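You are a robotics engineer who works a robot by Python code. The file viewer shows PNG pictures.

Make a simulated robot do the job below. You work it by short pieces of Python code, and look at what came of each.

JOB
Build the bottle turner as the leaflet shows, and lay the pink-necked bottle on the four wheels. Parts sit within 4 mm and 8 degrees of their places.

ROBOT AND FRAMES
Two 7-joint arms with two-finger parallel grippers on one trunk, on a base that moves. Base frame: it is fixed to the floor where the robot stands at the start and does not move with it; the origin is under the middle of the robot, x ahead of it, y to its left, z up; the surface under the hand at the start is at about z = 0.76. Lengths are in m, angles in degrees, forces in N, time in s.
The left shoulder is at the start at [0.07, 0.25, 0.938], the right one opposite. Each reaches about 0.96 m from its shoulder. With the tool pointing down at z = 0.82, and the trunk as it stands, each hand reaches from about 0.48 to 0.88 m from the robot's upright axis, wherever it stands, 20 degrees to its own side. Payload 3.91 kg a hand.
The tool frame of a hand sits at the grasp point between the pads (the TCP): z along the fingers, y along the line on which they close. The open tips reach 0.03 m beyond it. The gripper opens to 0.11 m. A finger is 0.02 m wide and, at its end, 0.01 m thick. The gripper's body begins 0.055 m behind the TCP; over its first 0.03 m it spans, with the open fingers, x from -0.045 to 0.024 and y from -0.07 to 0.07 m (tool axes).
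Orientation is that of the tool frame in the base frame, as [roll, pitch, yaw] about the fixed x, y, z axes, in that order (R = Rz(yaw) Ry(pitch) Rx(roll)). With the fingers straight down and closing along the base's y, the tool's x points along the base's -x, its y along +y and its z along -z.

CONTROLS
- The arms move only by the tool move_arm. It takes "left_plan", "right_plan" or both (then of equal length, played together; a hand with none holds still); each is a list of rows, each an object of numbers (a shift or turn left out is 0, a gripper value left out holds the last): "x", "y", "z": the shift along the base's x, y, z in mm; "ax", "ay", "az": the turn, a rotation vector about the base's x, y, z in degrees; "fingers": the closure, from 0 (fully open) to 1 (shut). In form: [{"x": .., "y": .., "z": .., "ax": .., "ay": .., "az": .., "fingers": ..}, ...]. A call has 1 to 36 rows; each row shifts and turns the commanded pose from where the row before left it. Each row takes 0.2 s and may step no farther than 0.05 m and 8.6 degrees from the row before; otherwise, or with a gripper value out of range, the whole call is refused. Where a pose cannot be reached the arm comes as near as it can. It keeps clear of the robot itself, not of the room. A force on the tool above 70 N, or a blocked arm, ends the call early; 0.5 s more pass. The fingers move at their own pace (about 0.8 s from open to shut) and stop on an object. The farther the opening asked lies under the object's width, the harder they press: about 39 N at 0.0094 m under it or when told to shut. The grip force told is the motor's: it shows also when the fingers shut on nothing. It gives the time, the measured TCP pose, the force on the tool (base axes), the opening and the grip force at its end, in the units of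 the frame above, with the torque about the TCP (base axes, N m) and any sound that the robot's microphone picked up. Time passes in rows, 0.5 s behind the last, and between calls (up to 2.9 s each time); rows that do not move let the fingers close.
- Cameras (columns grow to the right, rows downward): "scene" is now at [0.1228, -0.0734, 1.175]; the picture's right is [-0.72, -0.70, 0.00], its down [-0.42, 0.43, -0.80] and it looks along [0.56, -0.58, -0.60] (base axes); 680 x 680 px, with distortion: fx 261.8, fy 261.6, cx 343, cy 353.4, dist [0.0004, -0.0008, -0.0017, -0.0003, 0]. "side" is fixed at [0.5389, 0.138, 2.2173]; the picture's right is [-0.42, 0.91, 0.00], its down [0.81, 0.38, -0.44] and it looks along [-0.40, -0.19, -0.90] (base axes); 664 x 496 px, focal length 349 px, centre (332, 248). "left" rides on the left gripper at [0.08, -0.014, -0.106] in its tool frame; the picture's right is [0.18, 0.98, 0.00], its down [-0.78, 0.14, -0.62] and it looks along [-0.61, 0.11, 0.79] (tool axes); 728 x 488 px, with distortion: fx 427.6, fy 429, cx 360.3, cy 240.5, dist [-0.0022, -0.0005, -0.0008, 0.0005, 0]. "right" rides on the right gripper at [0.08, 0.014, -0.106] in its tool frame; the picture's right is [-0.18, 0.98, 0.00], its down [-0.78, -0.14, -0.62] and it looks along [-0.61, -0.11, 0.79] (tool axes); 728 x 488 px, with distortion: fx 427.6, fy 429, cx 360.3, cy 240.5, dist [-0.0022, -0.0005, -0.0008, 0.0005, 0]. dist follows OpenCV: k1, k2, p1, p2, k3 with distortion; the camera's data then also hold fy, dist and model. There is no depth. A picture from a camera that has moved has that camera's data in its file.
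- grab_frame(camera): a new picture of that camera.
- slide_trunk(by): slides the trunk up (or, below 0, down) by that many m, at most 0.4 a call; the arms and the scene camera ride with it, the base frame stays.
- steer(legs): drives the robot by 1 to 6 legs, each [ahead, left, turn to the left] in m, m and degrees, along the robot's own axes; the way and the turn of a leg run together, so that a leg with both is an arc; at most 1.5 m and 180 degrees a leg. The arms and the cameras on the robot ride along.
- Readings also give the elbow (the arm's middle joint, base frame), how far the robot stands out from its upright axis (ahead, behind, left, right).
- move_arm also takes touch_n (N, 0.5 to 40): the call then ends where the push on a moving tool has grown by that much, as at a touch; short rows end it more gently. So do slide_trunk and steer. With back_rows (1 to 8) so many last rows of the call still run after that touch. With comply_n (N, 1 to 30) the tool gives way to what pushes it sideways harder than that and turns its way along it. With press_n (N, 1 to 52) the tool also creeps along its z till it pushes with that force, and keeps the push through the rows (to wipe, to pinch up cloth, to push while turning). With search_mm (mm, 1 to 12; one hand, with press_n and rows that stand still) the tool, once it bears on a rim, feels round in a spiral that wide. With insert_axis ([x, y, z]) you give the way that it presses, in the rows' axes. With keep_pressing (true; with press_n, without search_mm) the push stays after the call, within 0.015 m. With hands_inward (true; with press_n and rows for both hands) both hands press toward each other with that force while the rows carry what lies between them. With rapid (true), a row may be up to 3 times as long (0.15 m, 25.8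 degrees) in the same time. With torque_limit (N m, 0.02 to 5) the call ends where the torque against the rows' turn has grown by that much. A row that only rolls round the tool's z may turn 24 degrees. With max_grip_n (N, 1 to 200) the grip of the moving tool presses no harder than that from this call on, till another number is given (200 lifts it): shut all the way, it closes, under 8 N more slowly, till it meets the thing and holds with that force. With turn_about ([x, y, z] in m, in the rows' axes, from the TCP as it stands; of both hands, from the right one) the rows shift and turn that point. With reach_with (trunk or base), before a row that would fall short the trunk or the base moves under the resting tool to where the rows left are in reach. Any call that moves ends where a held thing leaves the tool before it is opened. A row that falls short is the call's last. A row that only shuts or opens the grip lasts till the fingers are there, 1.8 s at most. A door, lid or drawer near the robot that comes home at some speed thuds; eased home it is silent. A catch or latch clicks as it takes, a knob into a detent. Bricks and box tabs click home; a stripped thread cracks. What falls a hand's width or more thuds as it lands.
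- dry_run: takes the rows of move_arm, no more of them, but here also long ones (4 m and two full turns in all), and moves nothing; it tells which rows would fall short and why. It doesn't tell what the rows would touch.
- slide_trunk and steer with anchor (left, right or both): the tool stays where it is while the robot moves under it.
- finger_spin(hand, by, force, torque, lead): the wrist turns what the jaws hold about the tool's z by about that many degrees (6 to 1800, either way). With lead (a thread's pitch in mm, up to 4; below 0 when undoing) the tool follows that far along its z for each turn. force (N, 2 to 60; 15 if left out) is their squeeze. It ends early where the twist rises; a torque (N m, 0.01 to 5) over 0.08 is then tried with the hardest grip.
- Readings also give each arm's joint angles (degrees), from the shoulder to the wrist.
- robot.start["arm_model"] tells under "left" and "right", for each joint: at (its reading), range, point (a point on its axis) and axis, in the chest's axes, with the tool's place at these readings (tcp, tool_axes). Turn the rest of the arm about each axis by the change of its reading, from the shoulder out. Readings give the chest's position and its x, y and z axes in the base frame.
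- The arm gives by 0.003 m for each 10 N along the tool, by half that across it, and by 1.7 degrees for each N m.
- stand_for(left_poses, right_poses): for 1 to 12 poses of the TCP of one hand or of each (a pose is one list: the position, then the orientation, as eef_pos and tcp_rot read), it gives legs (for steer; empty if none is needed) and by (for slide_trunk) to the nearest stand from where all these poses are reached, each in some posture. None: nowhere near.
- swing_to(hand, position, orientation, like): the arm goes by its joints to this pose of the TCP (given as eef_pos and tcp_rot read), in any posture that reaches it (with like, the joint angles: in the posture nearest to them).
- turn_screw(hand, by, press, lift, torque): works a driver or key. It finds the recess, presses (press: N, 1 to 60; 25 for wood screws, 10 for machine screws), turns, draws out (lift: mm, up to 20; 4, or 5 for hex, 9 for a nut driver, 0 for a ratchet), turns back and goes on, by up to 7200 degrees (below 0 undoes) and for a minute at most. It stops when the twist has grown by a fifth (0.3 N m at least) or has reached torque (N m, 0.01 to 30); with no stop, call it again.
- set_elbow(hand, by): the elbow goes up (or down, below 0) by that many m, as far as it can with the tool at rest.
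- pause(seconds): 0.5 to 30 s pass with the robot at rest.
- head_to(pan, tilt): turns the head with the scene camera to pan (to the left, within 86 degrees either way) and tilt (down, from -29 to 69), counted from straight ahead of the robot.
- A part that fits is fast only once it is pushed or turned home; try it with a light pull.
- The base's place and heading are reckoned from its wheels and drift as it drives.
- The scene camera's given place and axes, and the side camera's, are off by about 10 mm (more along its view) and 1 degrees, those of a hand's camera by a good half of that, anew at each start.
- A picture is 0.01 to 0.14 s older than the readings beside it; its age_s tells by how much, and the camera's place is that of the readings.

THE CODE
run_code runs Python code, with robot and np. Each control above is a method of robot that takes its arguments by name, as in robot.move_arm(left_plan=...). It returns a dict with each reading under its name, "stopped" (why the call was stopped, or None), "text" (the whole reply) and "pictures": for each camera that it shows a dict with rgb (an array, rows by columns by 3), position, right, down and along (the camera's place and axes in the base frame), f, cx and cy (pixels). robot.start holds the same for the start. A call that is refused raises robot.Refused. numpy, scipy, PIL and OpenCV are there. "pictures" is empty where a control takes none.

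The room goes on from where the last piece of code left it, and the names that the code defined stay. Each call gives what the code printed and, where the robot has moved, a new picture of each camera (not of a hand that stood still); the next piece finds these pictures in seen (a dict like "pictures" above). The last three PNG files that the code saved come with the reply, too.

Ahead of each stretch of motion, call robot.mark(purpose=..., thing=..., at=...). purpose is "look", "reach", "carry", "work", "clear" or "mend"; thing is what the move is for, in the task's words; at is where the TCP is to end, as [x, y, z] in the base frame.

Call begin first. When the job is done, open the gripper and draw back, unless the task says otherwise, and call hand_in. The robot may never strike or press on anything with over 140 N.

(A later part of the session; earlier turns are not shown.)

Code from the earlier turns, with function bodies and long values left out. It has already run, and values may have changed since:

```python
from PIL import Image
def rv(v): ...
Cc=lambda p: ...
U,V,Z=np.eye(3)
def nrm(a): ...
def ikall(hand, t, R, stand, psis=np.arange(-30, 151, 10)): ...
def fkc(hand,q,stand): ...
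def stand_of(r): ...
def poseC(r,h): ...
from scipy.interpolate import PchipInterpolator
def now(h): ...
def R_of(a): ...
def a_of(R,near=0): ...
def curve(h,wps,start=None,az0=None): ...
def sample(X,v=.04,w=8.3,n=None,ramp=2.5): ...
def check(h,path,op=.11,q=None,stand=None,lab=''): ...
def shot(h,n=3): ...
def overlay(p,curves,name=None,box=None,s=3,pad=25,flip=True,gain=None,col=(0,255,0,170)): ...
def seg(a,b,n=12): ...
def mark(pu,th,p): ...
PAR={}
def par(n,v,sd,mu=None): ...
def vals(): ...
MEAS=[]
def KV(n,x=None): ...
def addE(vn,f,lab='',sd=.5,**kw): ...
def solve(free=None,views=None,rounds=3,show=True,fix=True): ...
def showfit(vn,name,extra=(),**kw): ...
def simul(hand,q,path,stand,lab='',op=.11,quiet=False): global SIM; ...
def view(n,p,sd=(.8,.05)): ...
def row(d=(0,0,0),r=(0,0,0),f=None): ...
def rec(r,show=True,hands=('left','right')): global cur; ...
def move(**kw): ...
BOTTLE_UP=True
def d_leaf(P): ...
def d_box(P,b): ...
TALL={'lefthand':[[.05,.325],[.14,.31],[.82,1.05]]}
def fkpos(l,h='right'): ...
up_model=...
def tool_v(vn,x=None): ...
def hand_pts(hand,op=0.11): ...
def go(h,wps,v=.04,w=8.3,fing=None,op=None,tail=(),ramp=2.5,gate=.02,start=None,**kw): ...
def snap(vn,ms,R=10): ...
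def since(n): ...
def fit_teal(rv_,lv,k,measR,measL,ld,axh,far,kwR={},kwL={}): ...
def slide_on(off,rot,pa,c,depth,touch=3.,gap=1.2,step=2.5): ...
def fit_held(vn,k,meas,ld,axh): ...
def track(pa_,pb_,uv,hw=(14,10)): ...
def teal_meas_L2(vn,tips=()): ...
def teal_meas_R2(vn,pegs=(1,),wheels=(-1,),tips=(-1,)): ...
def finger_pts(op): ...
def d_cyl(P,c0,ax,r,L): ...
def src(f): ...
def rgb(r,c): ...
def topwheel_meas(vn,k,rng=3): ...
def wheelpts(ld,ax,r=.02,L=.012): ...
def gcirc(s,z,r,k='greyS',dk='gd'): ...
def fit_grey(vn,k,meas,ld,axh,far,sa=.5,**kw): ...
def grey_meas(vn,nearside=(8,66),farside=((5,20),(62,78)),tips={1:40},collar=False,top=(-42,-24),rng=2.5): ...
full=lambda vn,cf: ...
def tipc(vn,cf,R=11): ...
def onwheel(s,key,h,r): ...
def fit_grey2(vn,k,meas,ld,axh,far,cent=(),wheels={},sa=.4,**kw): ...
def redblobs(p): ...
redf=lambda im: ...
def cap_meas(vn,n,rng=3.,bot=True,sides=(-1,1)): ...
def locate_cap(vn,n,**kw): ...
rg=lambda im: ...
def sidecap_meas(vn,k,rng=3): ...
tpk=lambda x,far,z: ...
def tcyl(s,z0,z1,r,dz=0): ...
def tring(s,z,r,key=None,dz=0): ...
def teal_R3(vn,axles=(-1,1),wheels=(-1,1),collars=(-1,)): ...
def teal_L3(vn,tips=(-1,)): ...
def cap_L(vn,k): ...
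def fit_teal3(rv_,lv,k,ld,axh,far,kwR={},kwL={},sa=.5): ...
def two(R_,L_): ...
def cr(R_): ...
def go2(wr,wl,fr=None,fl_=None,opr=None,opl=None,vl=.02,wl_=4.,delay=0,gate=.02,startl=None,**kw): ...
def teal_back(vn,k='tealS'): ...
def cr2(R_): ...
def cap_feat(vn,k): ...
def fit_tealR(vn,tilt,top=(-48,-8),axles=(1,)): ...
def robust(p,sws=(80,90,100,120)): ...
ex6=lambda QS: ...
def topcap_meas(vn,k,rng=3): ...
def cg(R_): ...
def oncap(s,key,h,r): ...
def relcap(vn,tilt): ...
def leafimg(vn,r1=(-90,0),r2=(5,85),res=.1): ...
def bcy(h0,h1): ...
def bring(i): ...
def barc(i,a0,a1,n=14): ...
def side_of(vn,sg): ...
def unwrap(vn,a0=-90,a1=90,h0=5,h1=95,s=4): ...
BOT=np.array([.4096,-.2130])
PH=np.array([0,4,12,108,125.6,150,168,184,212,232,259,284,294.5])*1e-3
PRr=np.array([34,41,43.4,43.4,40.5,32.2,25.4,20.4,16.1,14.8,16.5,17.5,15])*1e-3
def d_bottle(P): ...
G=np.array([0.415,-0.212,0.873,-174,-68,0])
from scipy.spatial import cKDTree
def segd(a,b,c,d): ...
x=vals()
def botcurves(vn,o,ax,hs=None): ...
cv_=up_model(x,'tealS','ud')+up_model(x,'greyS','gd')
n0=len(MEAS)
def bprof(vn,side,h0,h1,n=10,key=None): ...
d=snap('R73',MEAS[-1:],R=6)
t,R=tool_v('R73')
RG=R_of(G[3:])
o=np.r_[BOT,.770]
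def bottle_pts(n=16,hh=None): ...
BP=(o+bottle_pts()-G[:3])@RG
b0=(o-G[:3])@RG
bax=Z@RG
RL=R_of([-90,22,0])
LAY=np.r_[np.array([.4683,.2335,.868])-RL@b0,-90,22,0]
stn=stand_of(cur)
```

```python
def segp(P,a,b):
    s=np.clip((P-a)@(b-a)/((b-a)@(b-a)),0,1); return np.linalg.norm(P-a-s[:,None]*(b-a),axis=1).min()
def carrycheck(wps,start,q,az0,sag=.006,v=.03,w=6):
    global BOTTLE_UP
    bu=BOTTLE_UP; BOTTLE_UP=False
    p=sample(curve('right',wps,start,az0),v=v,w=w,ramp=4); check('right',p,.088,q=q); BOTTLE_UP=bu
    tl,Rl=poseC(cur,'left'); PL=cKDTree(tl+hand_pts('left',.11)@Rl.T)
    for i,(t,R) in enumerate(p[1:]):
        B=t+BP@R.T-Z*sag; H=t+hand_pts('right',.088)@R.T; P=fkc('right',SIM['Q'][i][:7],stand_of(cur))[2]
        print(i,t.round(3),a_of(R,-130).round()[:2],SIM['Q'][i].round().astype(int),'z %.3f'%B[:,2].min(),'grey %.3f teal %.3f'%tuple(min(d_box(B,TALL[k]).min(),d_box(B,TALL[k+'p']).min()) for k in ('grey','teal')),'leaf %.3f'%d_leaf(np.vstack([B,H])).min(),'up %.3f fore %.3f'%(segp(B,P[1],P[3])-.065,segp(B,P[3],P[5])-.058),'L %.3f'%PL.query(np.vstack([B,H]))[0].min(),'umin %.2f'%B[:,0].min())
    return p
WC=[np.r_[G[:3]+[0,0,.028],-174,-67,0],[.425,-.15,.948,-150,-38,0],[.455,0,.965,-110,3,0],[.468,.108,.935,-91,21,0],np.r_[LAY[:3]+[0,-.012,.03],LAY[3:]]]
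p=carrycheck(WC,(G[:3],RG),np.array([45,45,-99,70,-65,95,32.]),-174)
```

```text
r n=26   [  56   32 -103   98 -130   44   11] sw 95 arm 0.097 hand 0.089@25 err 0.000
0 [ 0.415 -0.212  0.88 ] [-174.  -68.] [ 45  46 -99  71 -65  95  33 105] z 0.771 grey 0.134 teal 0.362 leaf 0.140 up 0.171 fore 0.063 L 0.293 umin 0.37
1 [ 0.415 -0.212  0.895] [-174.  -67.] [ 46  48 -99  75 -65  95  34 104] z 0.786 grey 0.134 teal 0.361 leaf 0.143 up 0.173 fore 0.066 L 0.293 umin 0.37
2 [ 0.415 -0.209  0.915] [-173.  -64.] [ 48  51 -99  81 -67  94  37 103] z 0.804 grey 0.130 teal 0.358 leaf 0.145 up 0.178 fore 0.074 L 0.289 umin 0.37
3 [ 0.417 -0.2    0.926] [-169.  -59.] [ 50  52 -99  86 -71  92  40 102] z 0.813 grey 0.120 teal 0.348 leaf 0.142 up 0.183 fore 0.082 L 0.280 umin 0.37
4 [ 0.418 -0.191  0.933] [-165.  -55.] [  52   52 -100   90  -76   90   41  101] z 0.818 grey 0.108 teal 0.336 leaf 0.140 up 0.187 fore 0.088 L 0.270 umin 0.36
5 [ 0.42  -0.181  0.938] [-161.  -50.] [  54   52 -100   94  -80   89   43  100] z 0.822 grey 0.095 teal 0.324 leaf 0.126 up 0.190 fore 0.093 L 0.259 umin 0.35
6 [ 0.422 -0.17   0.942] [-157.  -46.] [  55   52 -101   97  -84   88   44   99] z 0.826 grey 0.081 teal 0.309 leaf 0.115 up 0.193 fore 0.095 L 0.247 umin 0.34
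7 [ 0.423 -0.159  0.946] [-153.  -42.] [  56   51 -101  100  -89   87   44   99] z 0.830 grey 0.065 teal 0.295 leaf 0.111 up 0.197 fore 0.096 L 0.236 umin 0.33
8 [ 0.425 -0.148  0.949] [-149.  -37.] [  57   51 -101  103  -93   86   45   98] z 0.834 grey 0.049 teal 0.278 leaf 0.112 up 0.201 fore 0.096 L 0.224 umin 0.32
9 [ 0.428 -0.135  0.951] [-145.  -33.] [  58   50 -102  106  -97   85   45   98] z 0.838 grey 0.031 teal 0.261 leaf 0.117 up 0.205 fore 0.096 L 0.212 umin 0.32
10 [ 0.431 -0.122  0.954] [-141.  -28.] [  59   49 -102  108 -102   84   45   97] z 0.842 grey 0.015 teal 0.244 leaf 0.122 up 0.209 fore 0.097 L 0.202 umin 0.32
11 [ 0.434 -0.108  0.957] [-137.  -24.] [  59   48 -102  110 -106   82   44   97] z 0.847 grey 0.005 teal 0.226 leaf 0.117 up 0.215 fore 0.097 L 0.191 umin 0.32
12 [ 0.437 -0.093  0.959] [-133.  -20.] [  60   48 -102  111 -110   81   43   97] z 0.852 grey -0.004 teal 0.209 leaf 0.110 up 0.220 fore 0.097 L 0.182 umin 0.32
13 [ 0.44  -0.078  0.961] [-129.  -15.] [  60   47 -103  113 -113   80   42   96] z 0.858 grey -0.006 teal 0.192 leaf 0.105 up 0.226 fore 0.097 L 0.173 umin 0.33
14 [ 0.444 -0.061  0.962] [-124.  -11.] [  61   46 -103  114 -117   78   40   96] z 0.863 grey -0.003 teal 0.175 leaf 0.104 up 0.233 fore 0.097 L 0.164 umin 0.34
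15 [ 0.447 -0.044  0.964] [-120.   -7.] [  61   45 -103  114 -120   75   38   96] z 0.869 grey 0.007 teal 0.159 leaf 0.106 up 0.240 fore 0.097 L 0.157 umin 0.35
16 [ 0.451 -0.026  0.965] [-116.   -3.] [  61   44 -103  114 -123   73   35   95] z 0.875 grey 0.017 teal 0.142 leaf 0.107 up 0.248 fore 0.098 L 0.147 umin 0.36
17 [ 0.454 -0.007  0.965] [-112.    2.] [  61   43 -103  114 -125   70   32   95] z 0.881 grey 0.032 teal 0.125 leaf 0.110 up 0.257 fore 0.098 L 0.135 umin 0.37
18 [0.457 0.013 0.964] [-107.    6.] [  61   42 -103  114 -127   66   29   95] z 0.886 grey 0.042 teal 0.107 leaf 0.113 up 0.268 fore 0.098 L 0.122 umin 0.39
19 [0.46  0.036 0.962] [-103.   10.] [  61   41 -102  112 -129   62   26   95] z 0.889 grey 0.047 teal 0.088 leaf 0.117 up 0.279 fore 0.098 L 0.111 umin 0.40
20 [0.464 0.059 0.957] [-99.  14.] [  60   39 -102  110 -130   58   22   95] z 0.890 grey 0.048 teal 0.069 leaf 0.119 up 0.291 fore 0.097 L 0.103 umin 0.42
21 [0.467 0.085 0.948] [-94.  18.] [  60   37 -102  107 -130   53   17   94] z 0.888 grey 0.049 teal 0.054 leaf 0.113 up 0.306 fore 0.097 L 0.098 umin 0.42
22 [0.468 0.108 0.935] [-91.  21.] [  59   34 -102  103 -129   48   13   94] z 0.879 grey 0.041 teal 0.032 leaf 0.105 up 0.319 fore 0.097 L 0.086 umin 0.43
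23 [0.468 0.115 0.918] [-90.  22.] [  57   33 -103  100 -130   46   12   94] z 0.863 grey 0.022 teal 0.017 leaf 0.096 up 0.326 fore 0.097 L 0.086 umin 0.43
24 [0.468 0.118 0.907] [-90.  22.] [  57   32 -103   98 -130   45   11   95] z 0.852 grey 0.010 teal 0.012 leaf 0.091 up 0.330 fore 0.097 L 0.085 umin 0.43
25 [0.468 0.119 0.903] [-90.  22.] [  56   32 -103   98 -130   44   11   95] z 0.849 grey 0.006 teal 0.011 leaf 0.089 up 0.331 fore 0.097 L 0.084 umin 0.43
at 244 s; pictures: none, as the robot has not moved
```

```python
WC=[np.r_[G[:3]+[0,0,.03],-174,-67,0],[.427,-.158,.972,-146,-33,0],[.455,-.01,.992,-110,4,0],[.468,.100,.948,-91,21,0],np.r_[LAY[:3]+[0,-.012,.035],LAY[3:]]]
p=carrycheck(WC,(G[:3],RG),np.array([45,45,-99,70,-65,95,32.]),-174)
mark('reach','pink-necked bottle',G)
r=go('right',[G],v=.022,start=(np.array([.499,-.2021,.906]),tool_v('R73')[1]),gate=.006,op=.11)
pR=shot('right',4); view('R74',pR,sd=(1.5,.1))
```

```text
r n=27   [  56   32 -102   98 -130   46   10] sw 93 arm 0.097 hand 0.092@26 err 0.000
0 [ 0.415 -0.212  0.88 ] [-174.  -68.] [ 45  46 -99  71 -65  95  33 105] z 0.771 grey 0.134 teal 0.362 leaf 0.139 up 0.171 fore 0.063 L 0.293 umin 0.37
1 [ 0.415 -0.212  0.895] [-174.  -67.] [ 46  48 -99  75 -65  95  34 104] z 0.786 grey 0.134 teal 0.362 leaf 0.143 up 0.173 fore 0.066 L 0.293 umin 0.37
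2 [ 0.415 -0.211  0.917] [-173.  -65.] [ 48  51 -99  81 -66  94  37 103] z 0.806 grey 0.132 teal 0.360 leaf 0.147 up 0.176 fore 0.073 L 0.290 umin 0.37
3 [ 0.417 -0.205  0.934] [-170.  -60.] [ 51  53 -99  87 -70  93  40 102] z 0.821 grey 0.125 teal 0.353 leaf 0.148 up 0.180 fore 0.081 L 0.285 umin 0.37
4 [ 0.418 -0.199  0.944] [-166.  -56.] [ 53  54 -99  92 -75  91  42 101] z 0.829 grey 0.117 teal 0.345 leaf 0.151 up 0.182 fore 0.087 L 0.279 umin 0.36
5 [ 0.42  -0.192  0.952] [-162.  -51.] [  54   54 -100   96  -79   90   43  100] z 0.836 grey 0.107 teal 0.336 leaf 0.140 up 0.183 fore 0.091 L 0.271 umin 0.35
6 [ 0.421 -0.184  0.958] [-158.  -47.] [  56   55 -100   99  -83   89   44   99] z 0.842 grey 0.096 teal 0.326 leaf 0.132 up 0.185 fore 0.095 L 0.263 umin 0.34
7 [ 0.423 -0.177  0.963] [-154.  -42.] [  57   55 -100  103  -88   88   44   99] z 0.848 grey 0.084 teal 0.315 leaf 0.128 up 0.187 fore 0.096 L 0.254 umin 0.33
8 [ 0.425 -0.168  0.968] [-150.  -38.] [  58   55 -101  106  -92   87   45   98] z 0.853 grey 0.072 teal 0.302 leaf 0.129 up 0.189 fore 0.096 L 0.245 umin 0.32
9 [ 0.427 -0.159  0.972] [-146.  -33.] [  59   54 -101  109  -96   86   45   98] z 0.858 grey 0.060 teal 0.289 leaf 0.134 up 0.192 fore 0.096 L 0.237 umin 0.32
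10 [ 0.429 -0.148  0.975] [-142.  -29.] [  59   54 -101  111 -101   85   44   97] z 0.863 grey 0.048 teal 0.275 leaf 0.140 up 0.196 fore 0.097 L 0.229 umin 0.32
11 [ 0.432 -0.135  0.979] [-138.  -25.] [  60   53 -101  114 -105   84   44   97] z 0.869 grey 0.038 teal 0.259 leaf 0.139 up 0.201 fore 0.097 L 0.220 umin 0.32
12 [ 0.435 -0.12   0.982] [-134.  -20.] [  61   53 -101  115 -108   83   43   96] z 0.875 grey 0.029 teal 0.243 leaf 0.132 up 0.206 fore 0.097 L 0.211 umin 0.32
13 [ 0.438 -0.104  0.985] [-130.  -16.] [  61   52 -101  117 -112   81   42   96] z 0.881 grey 0.021 teal 0.226 leaf 0.124 up 0.212 fore 0.097 L 0.202 umin 0.33
14 [ 0.442 -0.086  0.987] [-126.  -12.] [  61   51 -101  118 -115   80   40   95] z 0.888 grey 0.018 teal 0.208 leaf 0.119 up 0.218 fore 0.097 L 0.186 umin 0.33
15 [ 0.445 -0.067  0.989] [-122.   -8.] [  62   49 -101  119 -119   78   38   95] z 0.894 grey 0.026 teal 0.191 leaf 0.118 up 0.225 fore 0.097 L 0.170 umin 0.34
16 [ 0.449 -0.047  0.991] [-118.   -3.] [  62   48 -101  119 -121   75   36   95] z 0.900 grey 0.038 teal 0.174 leaf 0.120 up 0.234 fore 0.098 L 0.156 umin 0.35
17 [ 0.452 -0.027  0.992] [-113.    1.] [  62   47 -101  119 -124   73   33   94] z 0.907 grey 0.048 teal 0.156 leaf 0.123 up 0.243 fore 0.098 L 0.144 umin 0.37
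18 [ 0.456 -0.006  0.992] [-109.    5.] [  62   46 -101  118 -126   69   30   94] z 0.912 grey 0.062 teal 0.139 leaf 0.126 up 0.253 fore 0.098 L 0.134 umin 0.38
19 [0.459 0.016 0.989] [-105.    9.] [  61   44 -101  117 -127   66   27   94] z 0.915 grey 0.069 teal 0.121 leaf 0.129 up 0.265 fore 0.098 L 0.123 umin 0.40
20 [0.462 0.038 0.983] [-100.   13.] [  61   43 -101  115 -129   61   23   94] z 0.914 grey 0.068 teal 0.102 leaf 0.131 up 0.279 fore 0.097 L 0.112 umin 0.41
21 [0.465 0.063 0.973] [-96.  17.] [  60   41 -101  112 -129   56   18   94] z 0.910 grey 0.063 teal 0.083 leaf 0.126 up 0.293 fore 0.097 L 0.102 umin 0.42
22 [0.468 0.088 0.958] [-92.  20.] [  59   38 -101  108 -129   52   14   94] z 0.900 grey 0.057 teal 0.061 leaf 0.117 up 0.308 fore 0.097 L 0.095 umin 0.42
23 [0.468 0.106 0.939] [-91.  21.] [  58   35 -101  104 -129   49   12   93] z 0.884 grey 0.044 teal 0.036 leaf 0.107 up 0.317 fore 0.097 L 0.085 umin 0.43
24 [0.468 0.113 0.922] [-90.  22.] [  57   33 -101  101 -129   47   11   93] z 0.867 grey 0.026 teal 0.021 leaf 0.099 up 0.323 fore 0.097 L 0.085 umin 0.43
25 [0.468 0.117 0.912] [-90.  22.] [  56   33 -102   99 -130   46   10   93] z 0.857 grey 0.014 teal 0.013 leaf 0.093 up 0.326 fore 0.097 L 0.086 umin 0.43
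26 [0.468 0.119 0.908] [-90.  22.] [  56   32 -102   98 -130   46   10   93] z 0.854 grey 0.011 teal 0.011 leaf 0.092 up 0.327 fore 0.097 L 0.085 umin 0.43
r n=7    [  46   45 -102   70  -64   95   31] sw 107 arm 0.063 hand 0.011@3 err 0.000
t 245.9 stop None
  right [ 0.4134 -0.2122  0.8753] q [  47   46 -102   70  -63   94   31] sw 107 F [-0.6 -0.4  0.2] T [ 0.03 -0.01 -0.02] op 0.1102 0.0
  at [ 0.4119 -0.2128  0.8754] [-174.    -68.07   -0.04] off mm [-3.1 -0.8  2.4]
at 246 s; pictures: scene, right, side
```

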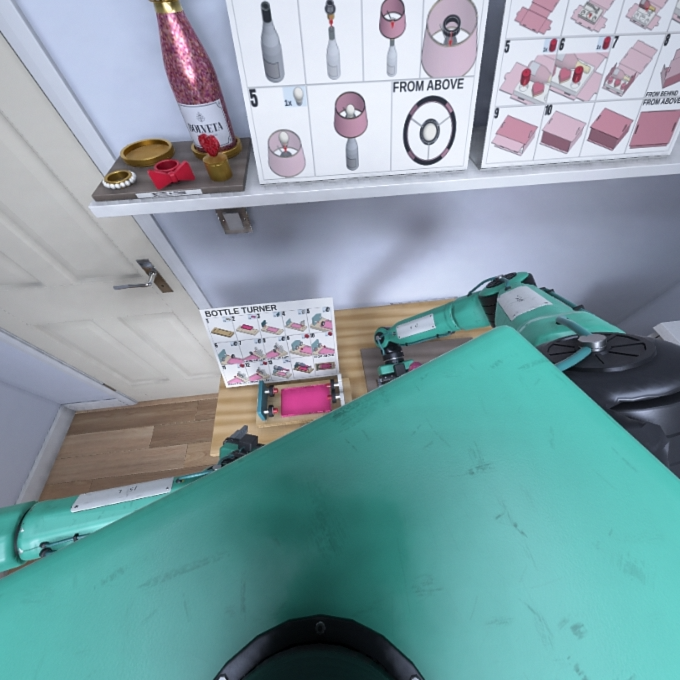

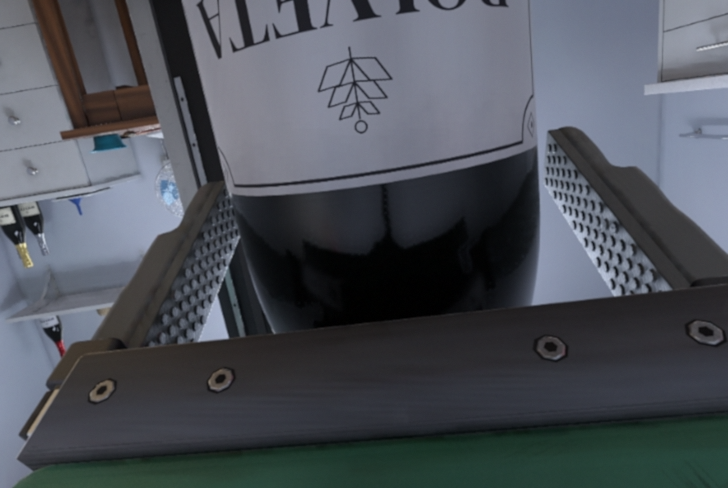

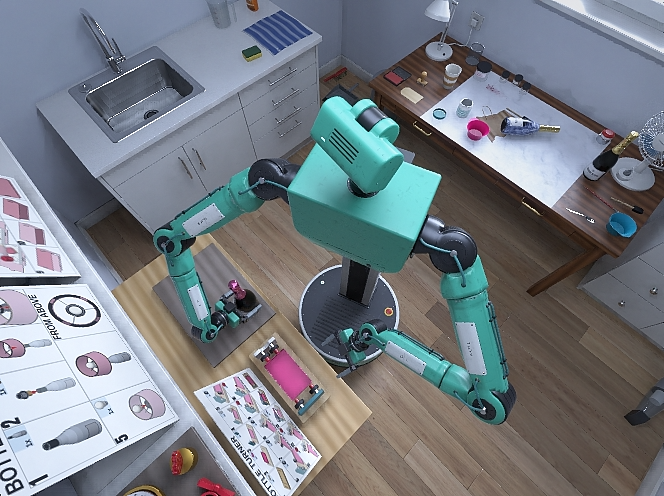

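```python
for m in MEAS: m['done']=True
n0=len(MEAS); par('v_R74',[-1,0,-3,0,0,0],[3,3,3,.1,.1,.1],mu=np.zeros(6))
for s in (-1,1): addE('R74',bprof('R74',s,.045,.118),'sil%d'%s)
addE('R74',barc(1,-40,50),'lab')
d=snap('R74',since(n0),R=14); print(d); PAR['v_R74'][0][:3]-=d
solve(free=['v_R74'],views=['R74'],fix=False)
showfit('R74','/tmp/a.png',box=(160,0,600,350),s=3,gain=.7)
t,R=tool_v('R74'); print(t,a_of(R,-174)); print('axis point in tool',(np.r_[BOT,.871]-t)@R, Z@R)
```

```text
[-0.2406  0.9625  0.    ]
v_R74 [-0.71 -1.25 -2.48 -0.04  0.01 -0.03] +- 
R74:sil-1[9] -0.0/0.5; R74:sil1[9] -0.1/0.8; R74:lab[14] 0.0/0.2
[ 0.4139 -0.2124  0.8736] [-174.0038  -68.1071   -0.0781]
axis point in tool [0.0007 0.0002 0.005 ] [-0.9279 -0.0014 -0.3729]
at 246 s; pictures: a.png
```

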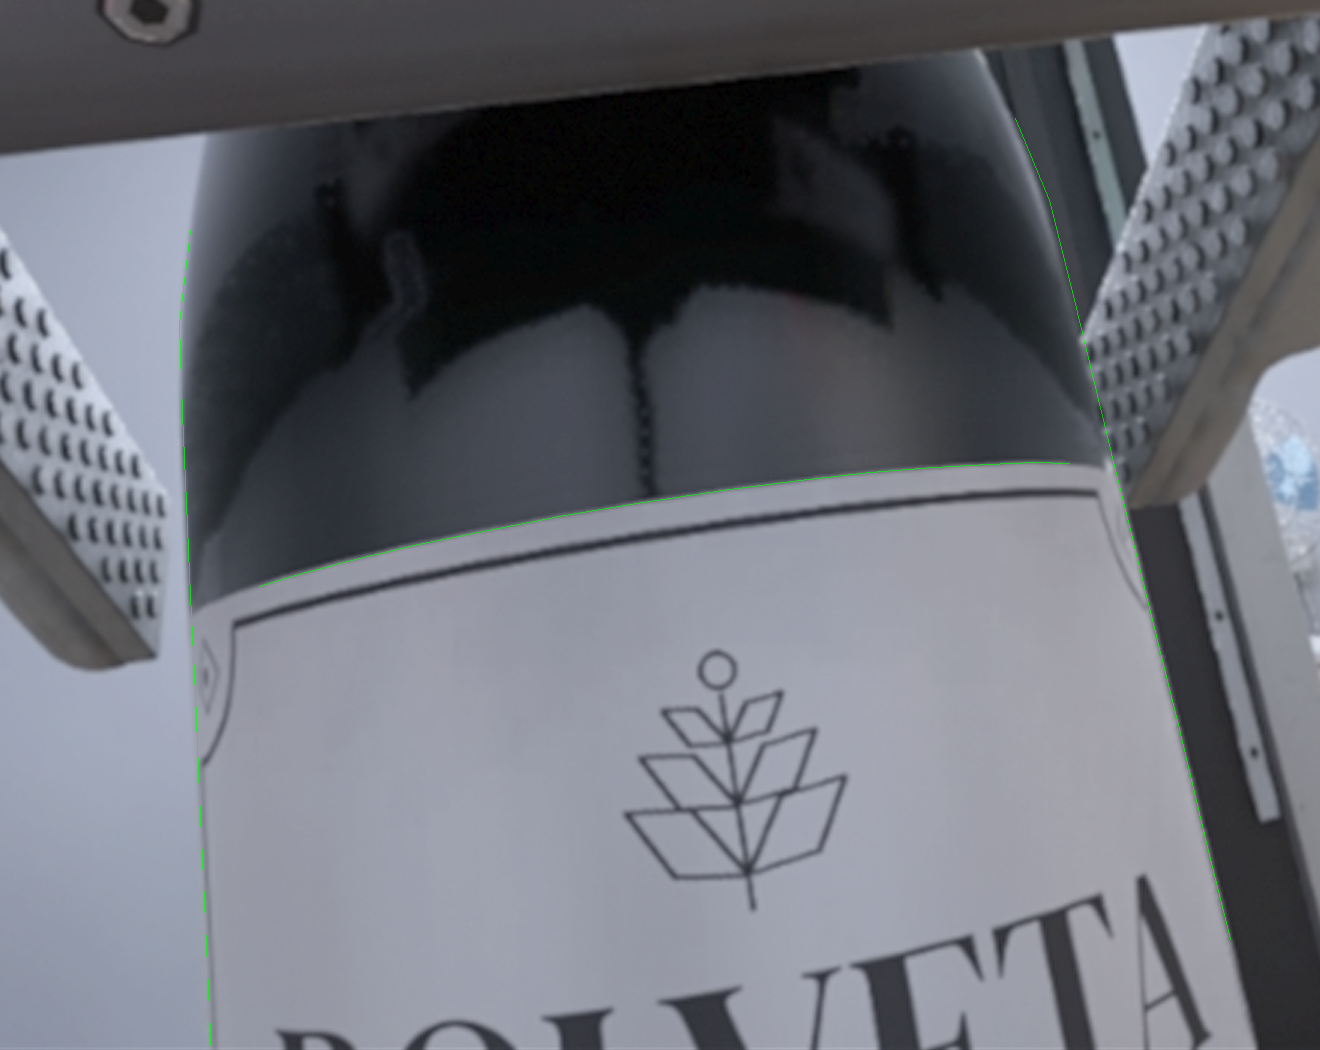

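```python
for m in MEAS: m['done']=True
r=move(right_plan=[row(f=1.),row(),row()],max_grip_n=200)
pR=shot('right',4); view('R75',pR,sd=(1.5,.1))
assert .078<cur['right_opening']<.091 and cur['right_grip_force']>25
BOTTLE_UP=False
mark('carry','pink-necked bottle',LAY)
r=move(right_plan=[row((0,0,4)),row((0,0,8)),row((0,0,9)),row((0,0,6)),row((0,0,3))])
pR=shot('right',4); view('R76',pR,sd=(1.5,.1))
```

```text
t 247.1 stop None
  right [ 0.4128 -0.2126  0.874 ] q [  47   46 -102   70  -63   94   31] sw 107 F [ 0.1 -0.   0.2] T [ 0.06 -0.21 -0.1 ] op 0.087 39.7
t 248.6 stop None
  right [ 0.4122 -0.2138  0.9049] q [  49   49 -102   76  -63   95   34] sw 106 F [  0.5  -0.5 -12.4] T [ 0.02 -0.03  0.02] op 0.087 38.9
at 249 s; pictures: scene, right, side
```

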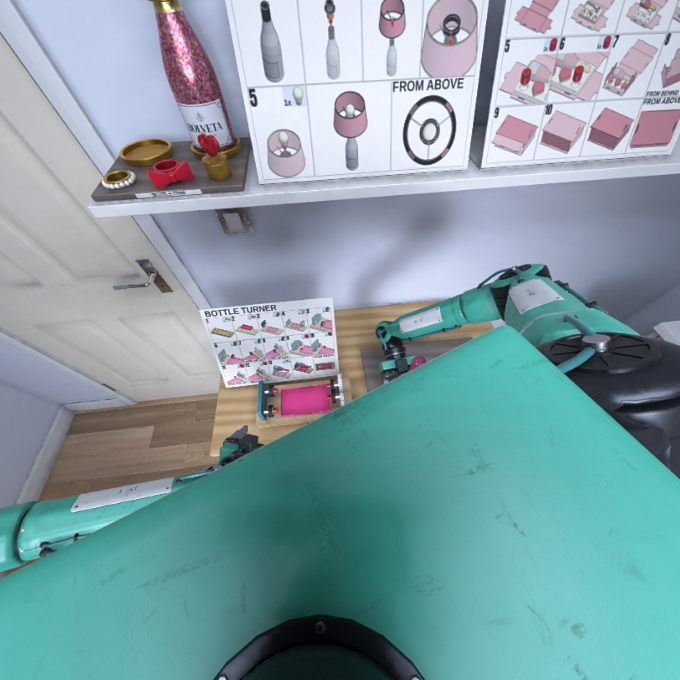

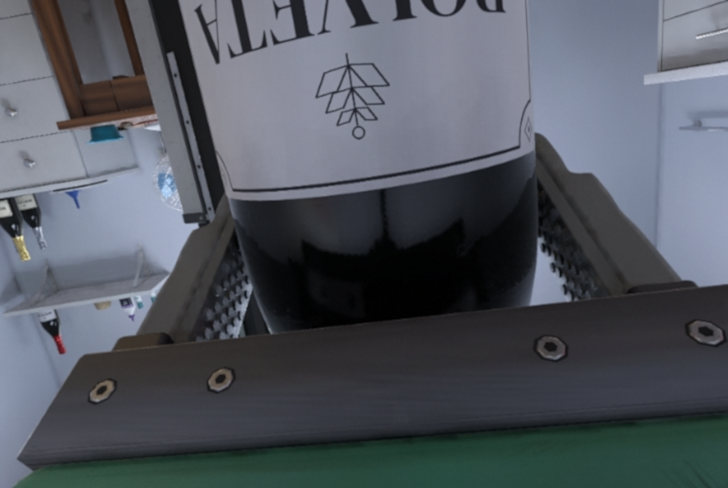

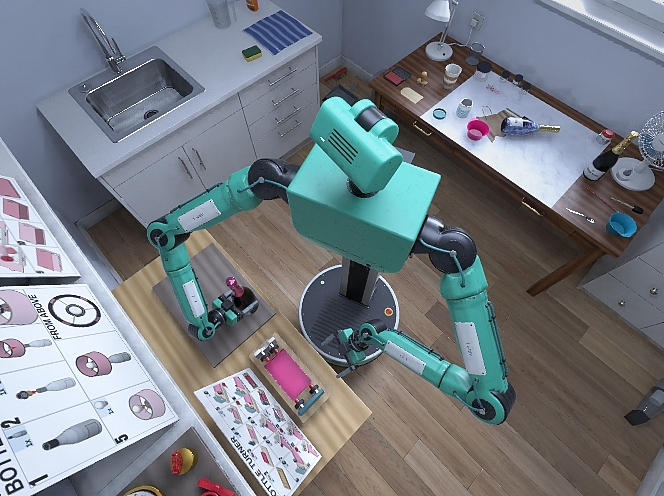

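```python
TALL['lefthand']=[[.1,.34],[.12,.33],[.92,1.2]]
WC=[[.427,-.158,.975,-146,-33,0],[.455,-.01,.994,-110,4,0],[.468,.100,.950,-91,21,0],np.r_[LAY[:3]+[0,-.012,.035],LAY[3:]]]
r=go('right',[np.r_[.417,-.203,.940,-167,-58,0],np.array(WC[0])],v=.03,w=6.5)
pR=shot('right',4); view('R77',pR,sd=(1.5,.1))
def ft(n=12,h='right'):
    rs=[robot.grab_frame(camera='side') for i in range(n)]
    if h+'_ft_force' not in rs[0]: return None
    F=np.array([Cc(r[h+'_ft_force']) for r in rs]); T=np.array([Cc(r[h+'_torque']) for r in rs]); return F.mean(0),T.mean(0),F.std(0),rs[-1].get('clock')
print(ft(4))
t,R=poseC(cur,'right'); F=Cc(cur['right_ft_force']); T=Cc(cur['right_torque']); ax=R@bax
c=np.array([T[1],-T[0],0])/12.4; p0=R@np.array([.0007,0,.005]); print('CoM beyond grip, mm',(c-p0)[:2]@ax[:2]/(ax[:2]@ax[:2])*1000)
```

```text
r n=9    [  61   54 -104  110  -96   85   45] sw 100 arm 0.119 hand 0.131@5 err 0.000
t 250.7 stop None
  right [ 0.4278 -0.1575  0.9748] q [  62   54 -104  109  -95   84   44] sw 99 F [ -0.2   0.5 -14. ] T [-0.02  0.02  0.03] op 0.087 39.0
  at [ 0.4282 -0.1574  0.9737] [-145.92  -32.89   -0.49] off mm [ 1.2  0.6 -1.3]
None
CoM beyond grip, mm -6.788468040970396
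at 251 s; pictures: scene, right, side
```

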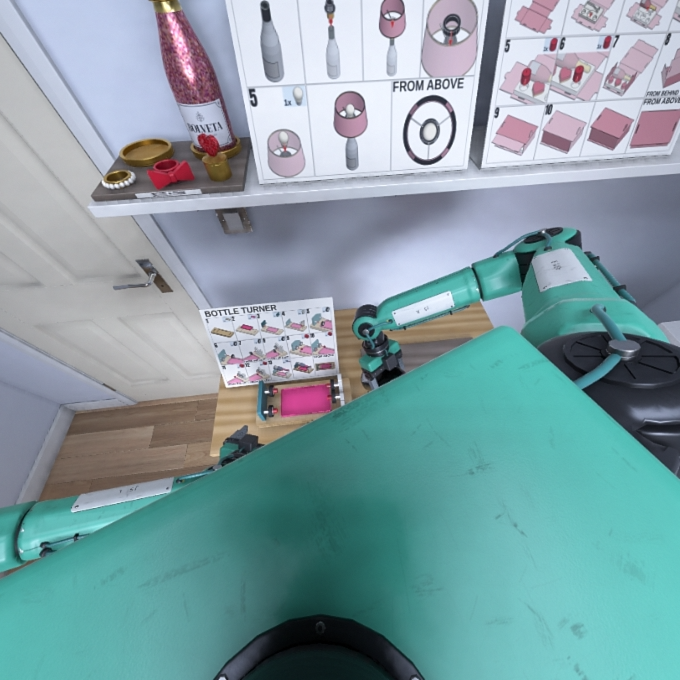

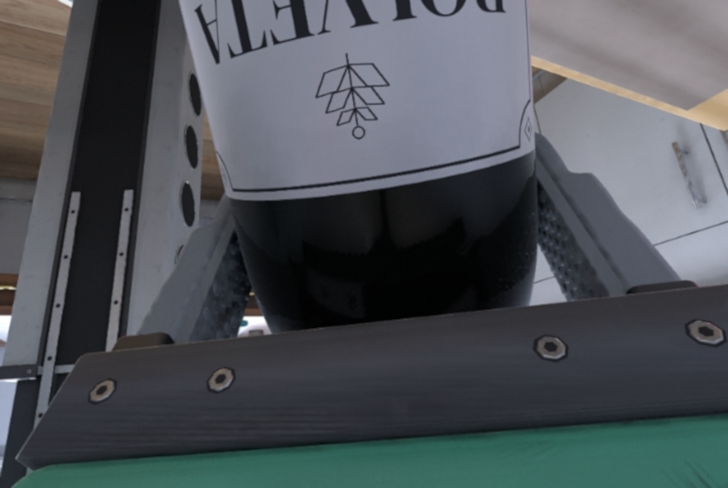

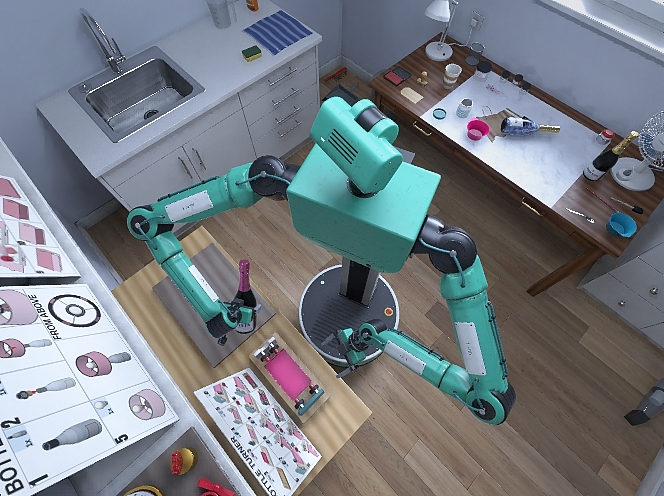

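```python
WC2=[np.r_[.455,-.02,.997,-110,5,0],np.r_[.468,.104,.950,-91,21,0],np.r_[LAY[:3]+[0,-.009,.035],LAY[3:]]]
p=carrycheck(WC2,now('right'),np.array(cur['right_joint angles']),-146,sag=.002,v=.03,w=6.5)
assert min(min(d_box(t+BP@R.T,TALL['grey']).min(),d_box(t+BP@R.T,TALL['greyp']).min()) for t,R in p[:-4])>.02
r=go('right',WC2,v=.03,w=6.5,ramp=3.5)
pR=shot('right',4); view('R78',pR,sd=(1.,.1)); pL=shot('left',6); view('L38',pL,sd=(1.5,.15))
Image.fromarray(pL['rgb']).rotate(180).resize((1456,976),Image.BICUBIC).save('/tmp/a.png')
```

```text
r n=18   [  58   32 -104   98 -130   44   12] sw 96 arm 0.088 hand 0.092@17 err 0.000
0 [ 0.429 -0.155  0.975] [-145.  -32.] [  61   54 -104  110  -97   84   44   99] z 0.866 grey 0.057 teal 0.285 leaf 0.137 up 0.193 fore 0.093 L 0.234 umin 0.32
1 [ 0.431 -0.149  0.979] [-143.  -29.] [  62   54 -104  112  -99   83   44   99] z 0.871 grey 0.053 teal 0.278 leaf 0.141 up 0.195 fore 0.093 L 0.231 umin 0.32
2 [ 0.433 -0.14   0.983] [-140.  -26.] [  63   54 -104  114 -102   83   44   99] z 0.877 grey 0.047 teal 0.268 leaf 0.145 up 0.198 fore 0.093 L 0.225 umin 0.32
3 [ 0.436 -0.127  0.988] [-135.  -21.] [  63   54 -104  116 -106   81   43   98] z 0.885 grey 0.041 teal 0.253 leaf 0.138 up 0.203 fore 0.093 L 0.218 umin 0.32
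4 [ 0.44  -0.112  0.992] [-131.  -16.] [  64   53 -104  118 -111   80   42   98] z 0.892 grey 0.035 teal 0.238 leaf 0.131 up 0.209 fore 0.093 L 0.207 umin 0.33
5 [ 0.443 -0.095  0.994] [-127.  -12.] [  64   52 -104  119 -115   78   41   97] z 0.899 grey 0.031 teal 0.222 leaf 0.125 up 0.217 fore 0.093 L 0.192 umin 0.33
6 [ 0.446 -0.077  0.996] [-122.   -7.] [  64   51 -104  120 -118   76   39   97] z 0.905 grey 0.036 teal 0.205 leaf 0.123 up 0.226 fore 0.094 L 0.176 umin 0.34
7 [ 0.449 -0.057  0.997] [-118.   -2.] [  64   50 -104  121 -122   73   37   97] z 0.912 grey 0.047 teal 0.187 leaf 0.125 up 0.236 fore 0.094 L 0.161 umin 0.35
8 [ 0.453 -0.036  0.997] [-113.    2.] [  64   49 -104  121 -124   70   34   97] z 0.918 grey 0.057 teal 0.169 leaf 0.128 up 0.247 fore 0.094 L 0.148 umin 0.37
9 [ 0.456 -0.013  0.997] [-109.    6.] [  64   47 -104  120 -126   67   31   96] z 0.923 grey 0.070 teal 0.150 leaf 0.131 up 0.258 fore 0.094 L 0.136 umin 0.38
10 [0.46  0.014 0.993] [-104.   10.] [  64   45 -103  118 -128   63   27   96] z 0.925 grey 0.077 teal 0.129 leaf 0.134 up 0.272 fore 0.094 L 0.124 umin 0.40
11 [0.463 0.042 0.985] [-99.  14.] [  63   43 -103  115 -129   58   23   96] z 0.922 grey 0.074 teal 0.106 leaf 0.135 up 0.286 fore 0.094 L 0.109 umin 0.42
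12 [0.466 0.069 0.974] [-95.  18.] [  62   40 -103  111 -129   54   19   96] z 0.916 grey 0.070 teal 0.087 leaf 0.126 up 0.299 fore 0.093 L 0.099 umin 0.42
13 [0.468 0.094 0.959] [-92.  20.] [  61   37 -103  107 -129   50   15   96] z 0.905 grey 0.064 teal 0.060 leaf 0.117 up 0.310 fore 0.093 L 0.091 umin 0.42
14 [0.468 0.111 0.94 ] [-91.  21.] [  60   34 -104  103 -129   47   13   96] z 0.888 grey 0.048 teal 0.036 leaf 0.107 up 0.319 fore 0.093 L 0.081 umin 0.43
15 [0.468 0.117 0.922] [-90.  22.] [  59   33 -104  101 -129   45   13   96] z 0.872 grey 0.029 teal 0.020 leaf 0.099 up 0.325 fore 0.093 L 0.081 umin 0.43
16 [0.468 0.12  0.912] [-90.  22.] [  58   32 -104   99 -130   44   12   96] z 0.861 grey 0.018 teal 0.012 leaf 0.093 up 0.328 fore 0.093 L 0.083 umin 0.43
17 [0.468 0.122 0.908] [-90.  22.] [  58   32 -104   98 -130   44   12   96] z 0.858 grey 0.015 teal 0.009 leaf 0.092 up 0.329 fore 0.093 L 0.083 umin 0.43
r n=18   [  58   32 -104   98 -130   44   12] sw 96 arm 0.088 hand 0.092@17 err 0.000
t 255.1 stop None
  right [0.4677 0.1214 0.9096] q [  58   32 -104   99 -130   44   13] sw 96 F [  0.1  -0.2 -13.9] T [-0.09 -0.02 -0.01] op 0.087 38.7
  at [0.4677 0.1216 0.9094] [-90.53  22.03   0.08] off mm [-0.2  0.1  0.9]
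at 255 s; pictures: scene, right, side, a.png
```

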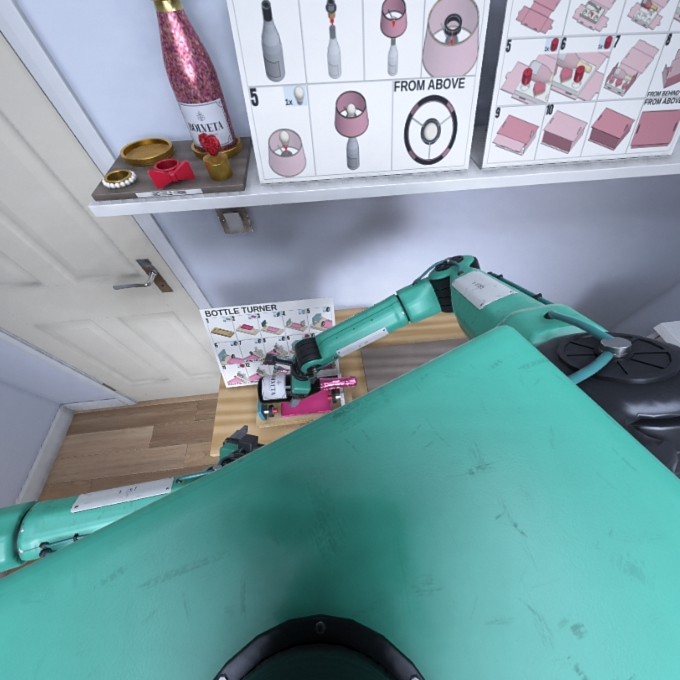

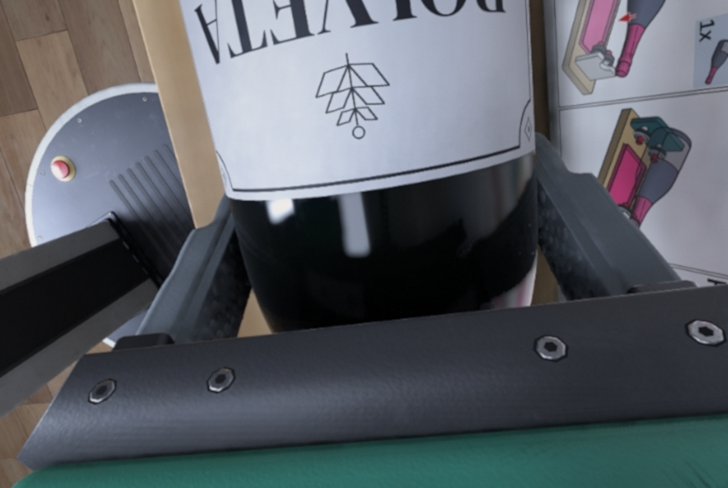

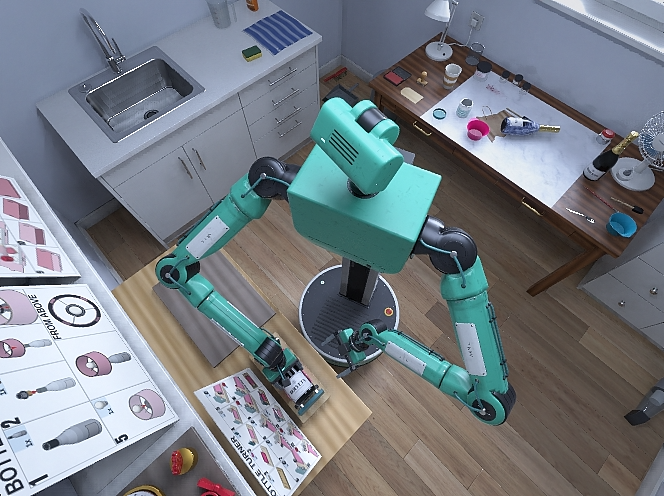

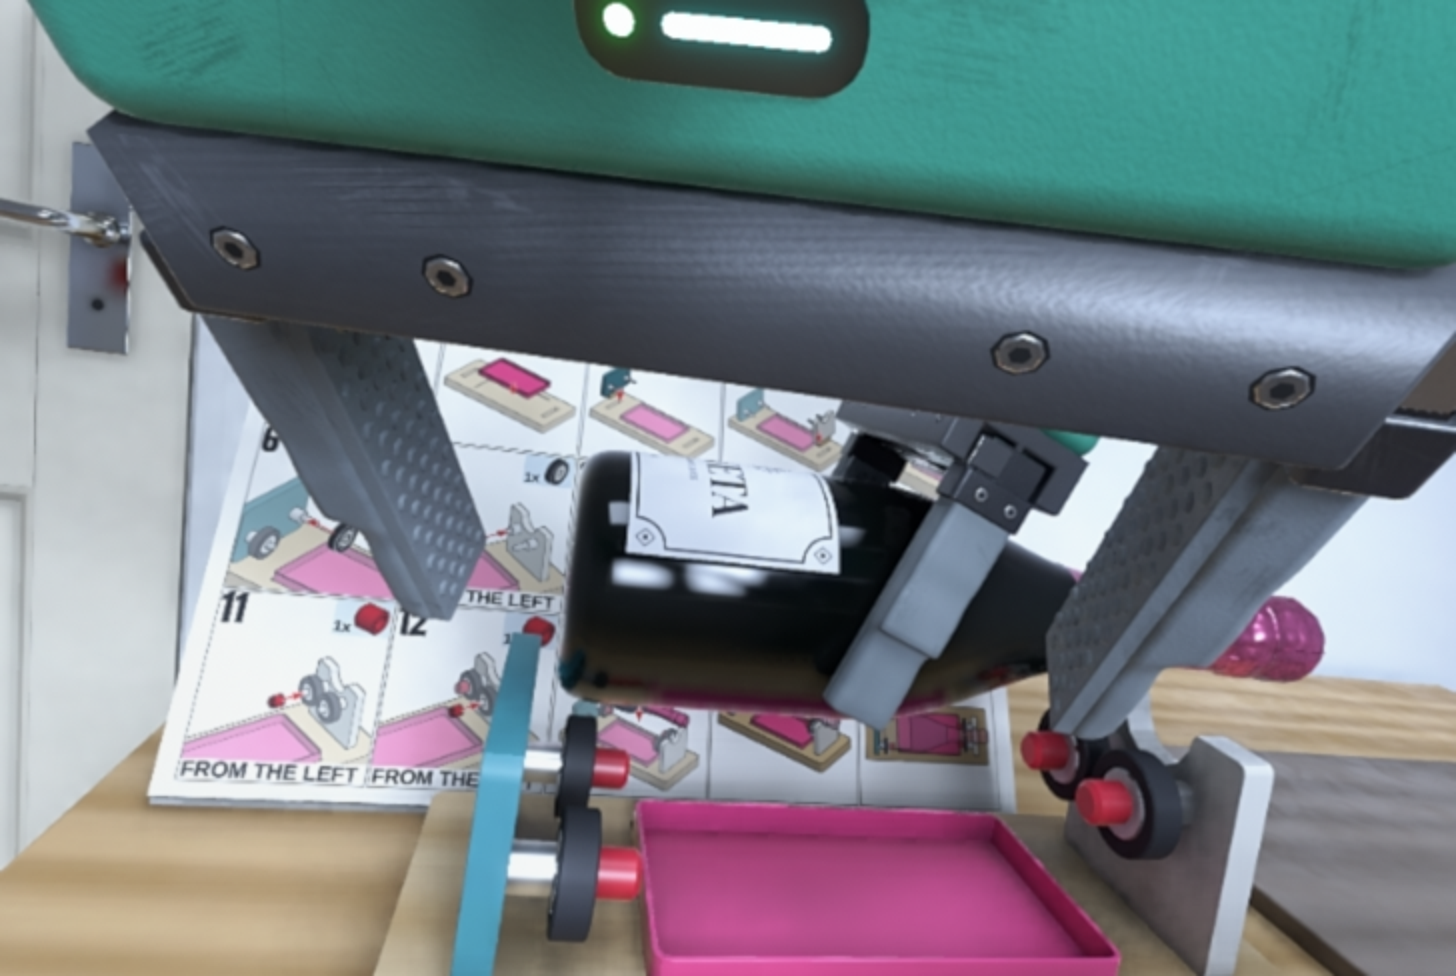

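```python
x=vals()
print({k:x[k].round(2) for k in ('tealS','greyS','ud','gd','wd','base2','bdim','bout')})
print([ (m['v'],m['lab']) for m in MEAS if m['v'] in ('L34','L35','L36')])
# in-hand pose from the right camera
t,R=tool_v('R78'); 
def inh(vn,k):
    t,R=tool_v(vn)
    def key(x):
        y=x[k]; ax=rv([0,y[3],0])@nrm(bax+np.array([0,np.radians(y[4]),0])); return t+R@(y[:3]*1e-3-ax*.101),R@ax
    return key
def larc(key,h,a0,a1,up,n=14):
    th=np.radians(np.linspace(a0,a1,n))[:,None]
    def f(x):
        o,ax=key(x); e1=nrm(up-ax*(up@ax)); e2=np.cross(ax,e1); return o+ax*h+.0436*(e1*np.cos(th)+e2*np.sin(th))
    return f
par('bh',[.0,.2,5,0,0],[2,1,2,1,.3]); n0=len(MEAS); key=inh('R78','bh')
for s in (-1,1): addE('R78',bprof('R78',s,.045,.085,key=key),'sil%d'%s)
addE('R78',larc(key,.0832,-45,45,Z),'lab')
solve(free=['bh'],views=['R78'])
x=vals(); o,ax=key(x); print(o,ax)
showfit('R78','/tmp/b.png',box=(160,0,600,350),s=2,gain=.7)
wh=[]
for k,dk in (('tealS','ud'),('greyS','gd')):
    for s in (-1,1):
        for z in (14.3,26.3): c,a_,r_=gcirc(s,z,20,k,dk)(x); th=np.linspace(0,6.3,40)[:,None]; e1=nrm(np.cross(a_,Z)); wh.append(c+r_*(e1*np.cos(th)+np.cross(a_,e1)*np.sin(th)))
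overlay(KV('L38'),botcurves('L38',o,ax)+[larc(key,h,-75,20,Z)(x) for h in (.0156,.0832)]+[larc(key,h,-20,75,Z)(x) for h in (.0156,.0832)]+wh+[up_model(x,'tealS','ud')[0],up_model(x,'greyS','gd')[0]],'/tmp/a.png',box=(50,0,520,290),s=3.2,gain=.8)
```

```text
{'tealS': array([469.03, 235.29, 784.7 ,   1.58,  -0.02,  -0.42,   1.  ]), 'greyS': array([467.54, -23.08, 784.72,  -0.08,  -0.02,  -0.01,  -1.  ]), 'ud': array([57.48, 78.95, 36.12, 31.1 ,  8.02, 13.39,  4.02, 35.56]), 'gd': array([48.03, 84.67, 21.98, 56.8 ,  8.  , 13.4 ,  4.06, 35.65]), 'wd': array([12.89,  4.3 , 19.99, 11.61, -0.02]), 'base2': array([467.97, 104.43, 784.72,  -0.09]), 'bdim': array([133.55,  30.16,   6.2 ,  -7.02,  50.48,  85.42]), 'bout': array([ 69.96, 162.37, 165.  ])}
[]
bh [ 0.03 -0.21  4.42  0.16 -0.12] +- [0.11 0.07 0.25 0.29 0.08]
R78:sil-1[8] 0.0/0.1; R78:sil1[10] 0.0/0.7; R78:lab[14] 0.0/0.2
[0.4686 0.2243 0.9057] [-0.0114 -0.9999 -0.0033]
at 255 s; pictures: b.png, a.png
```

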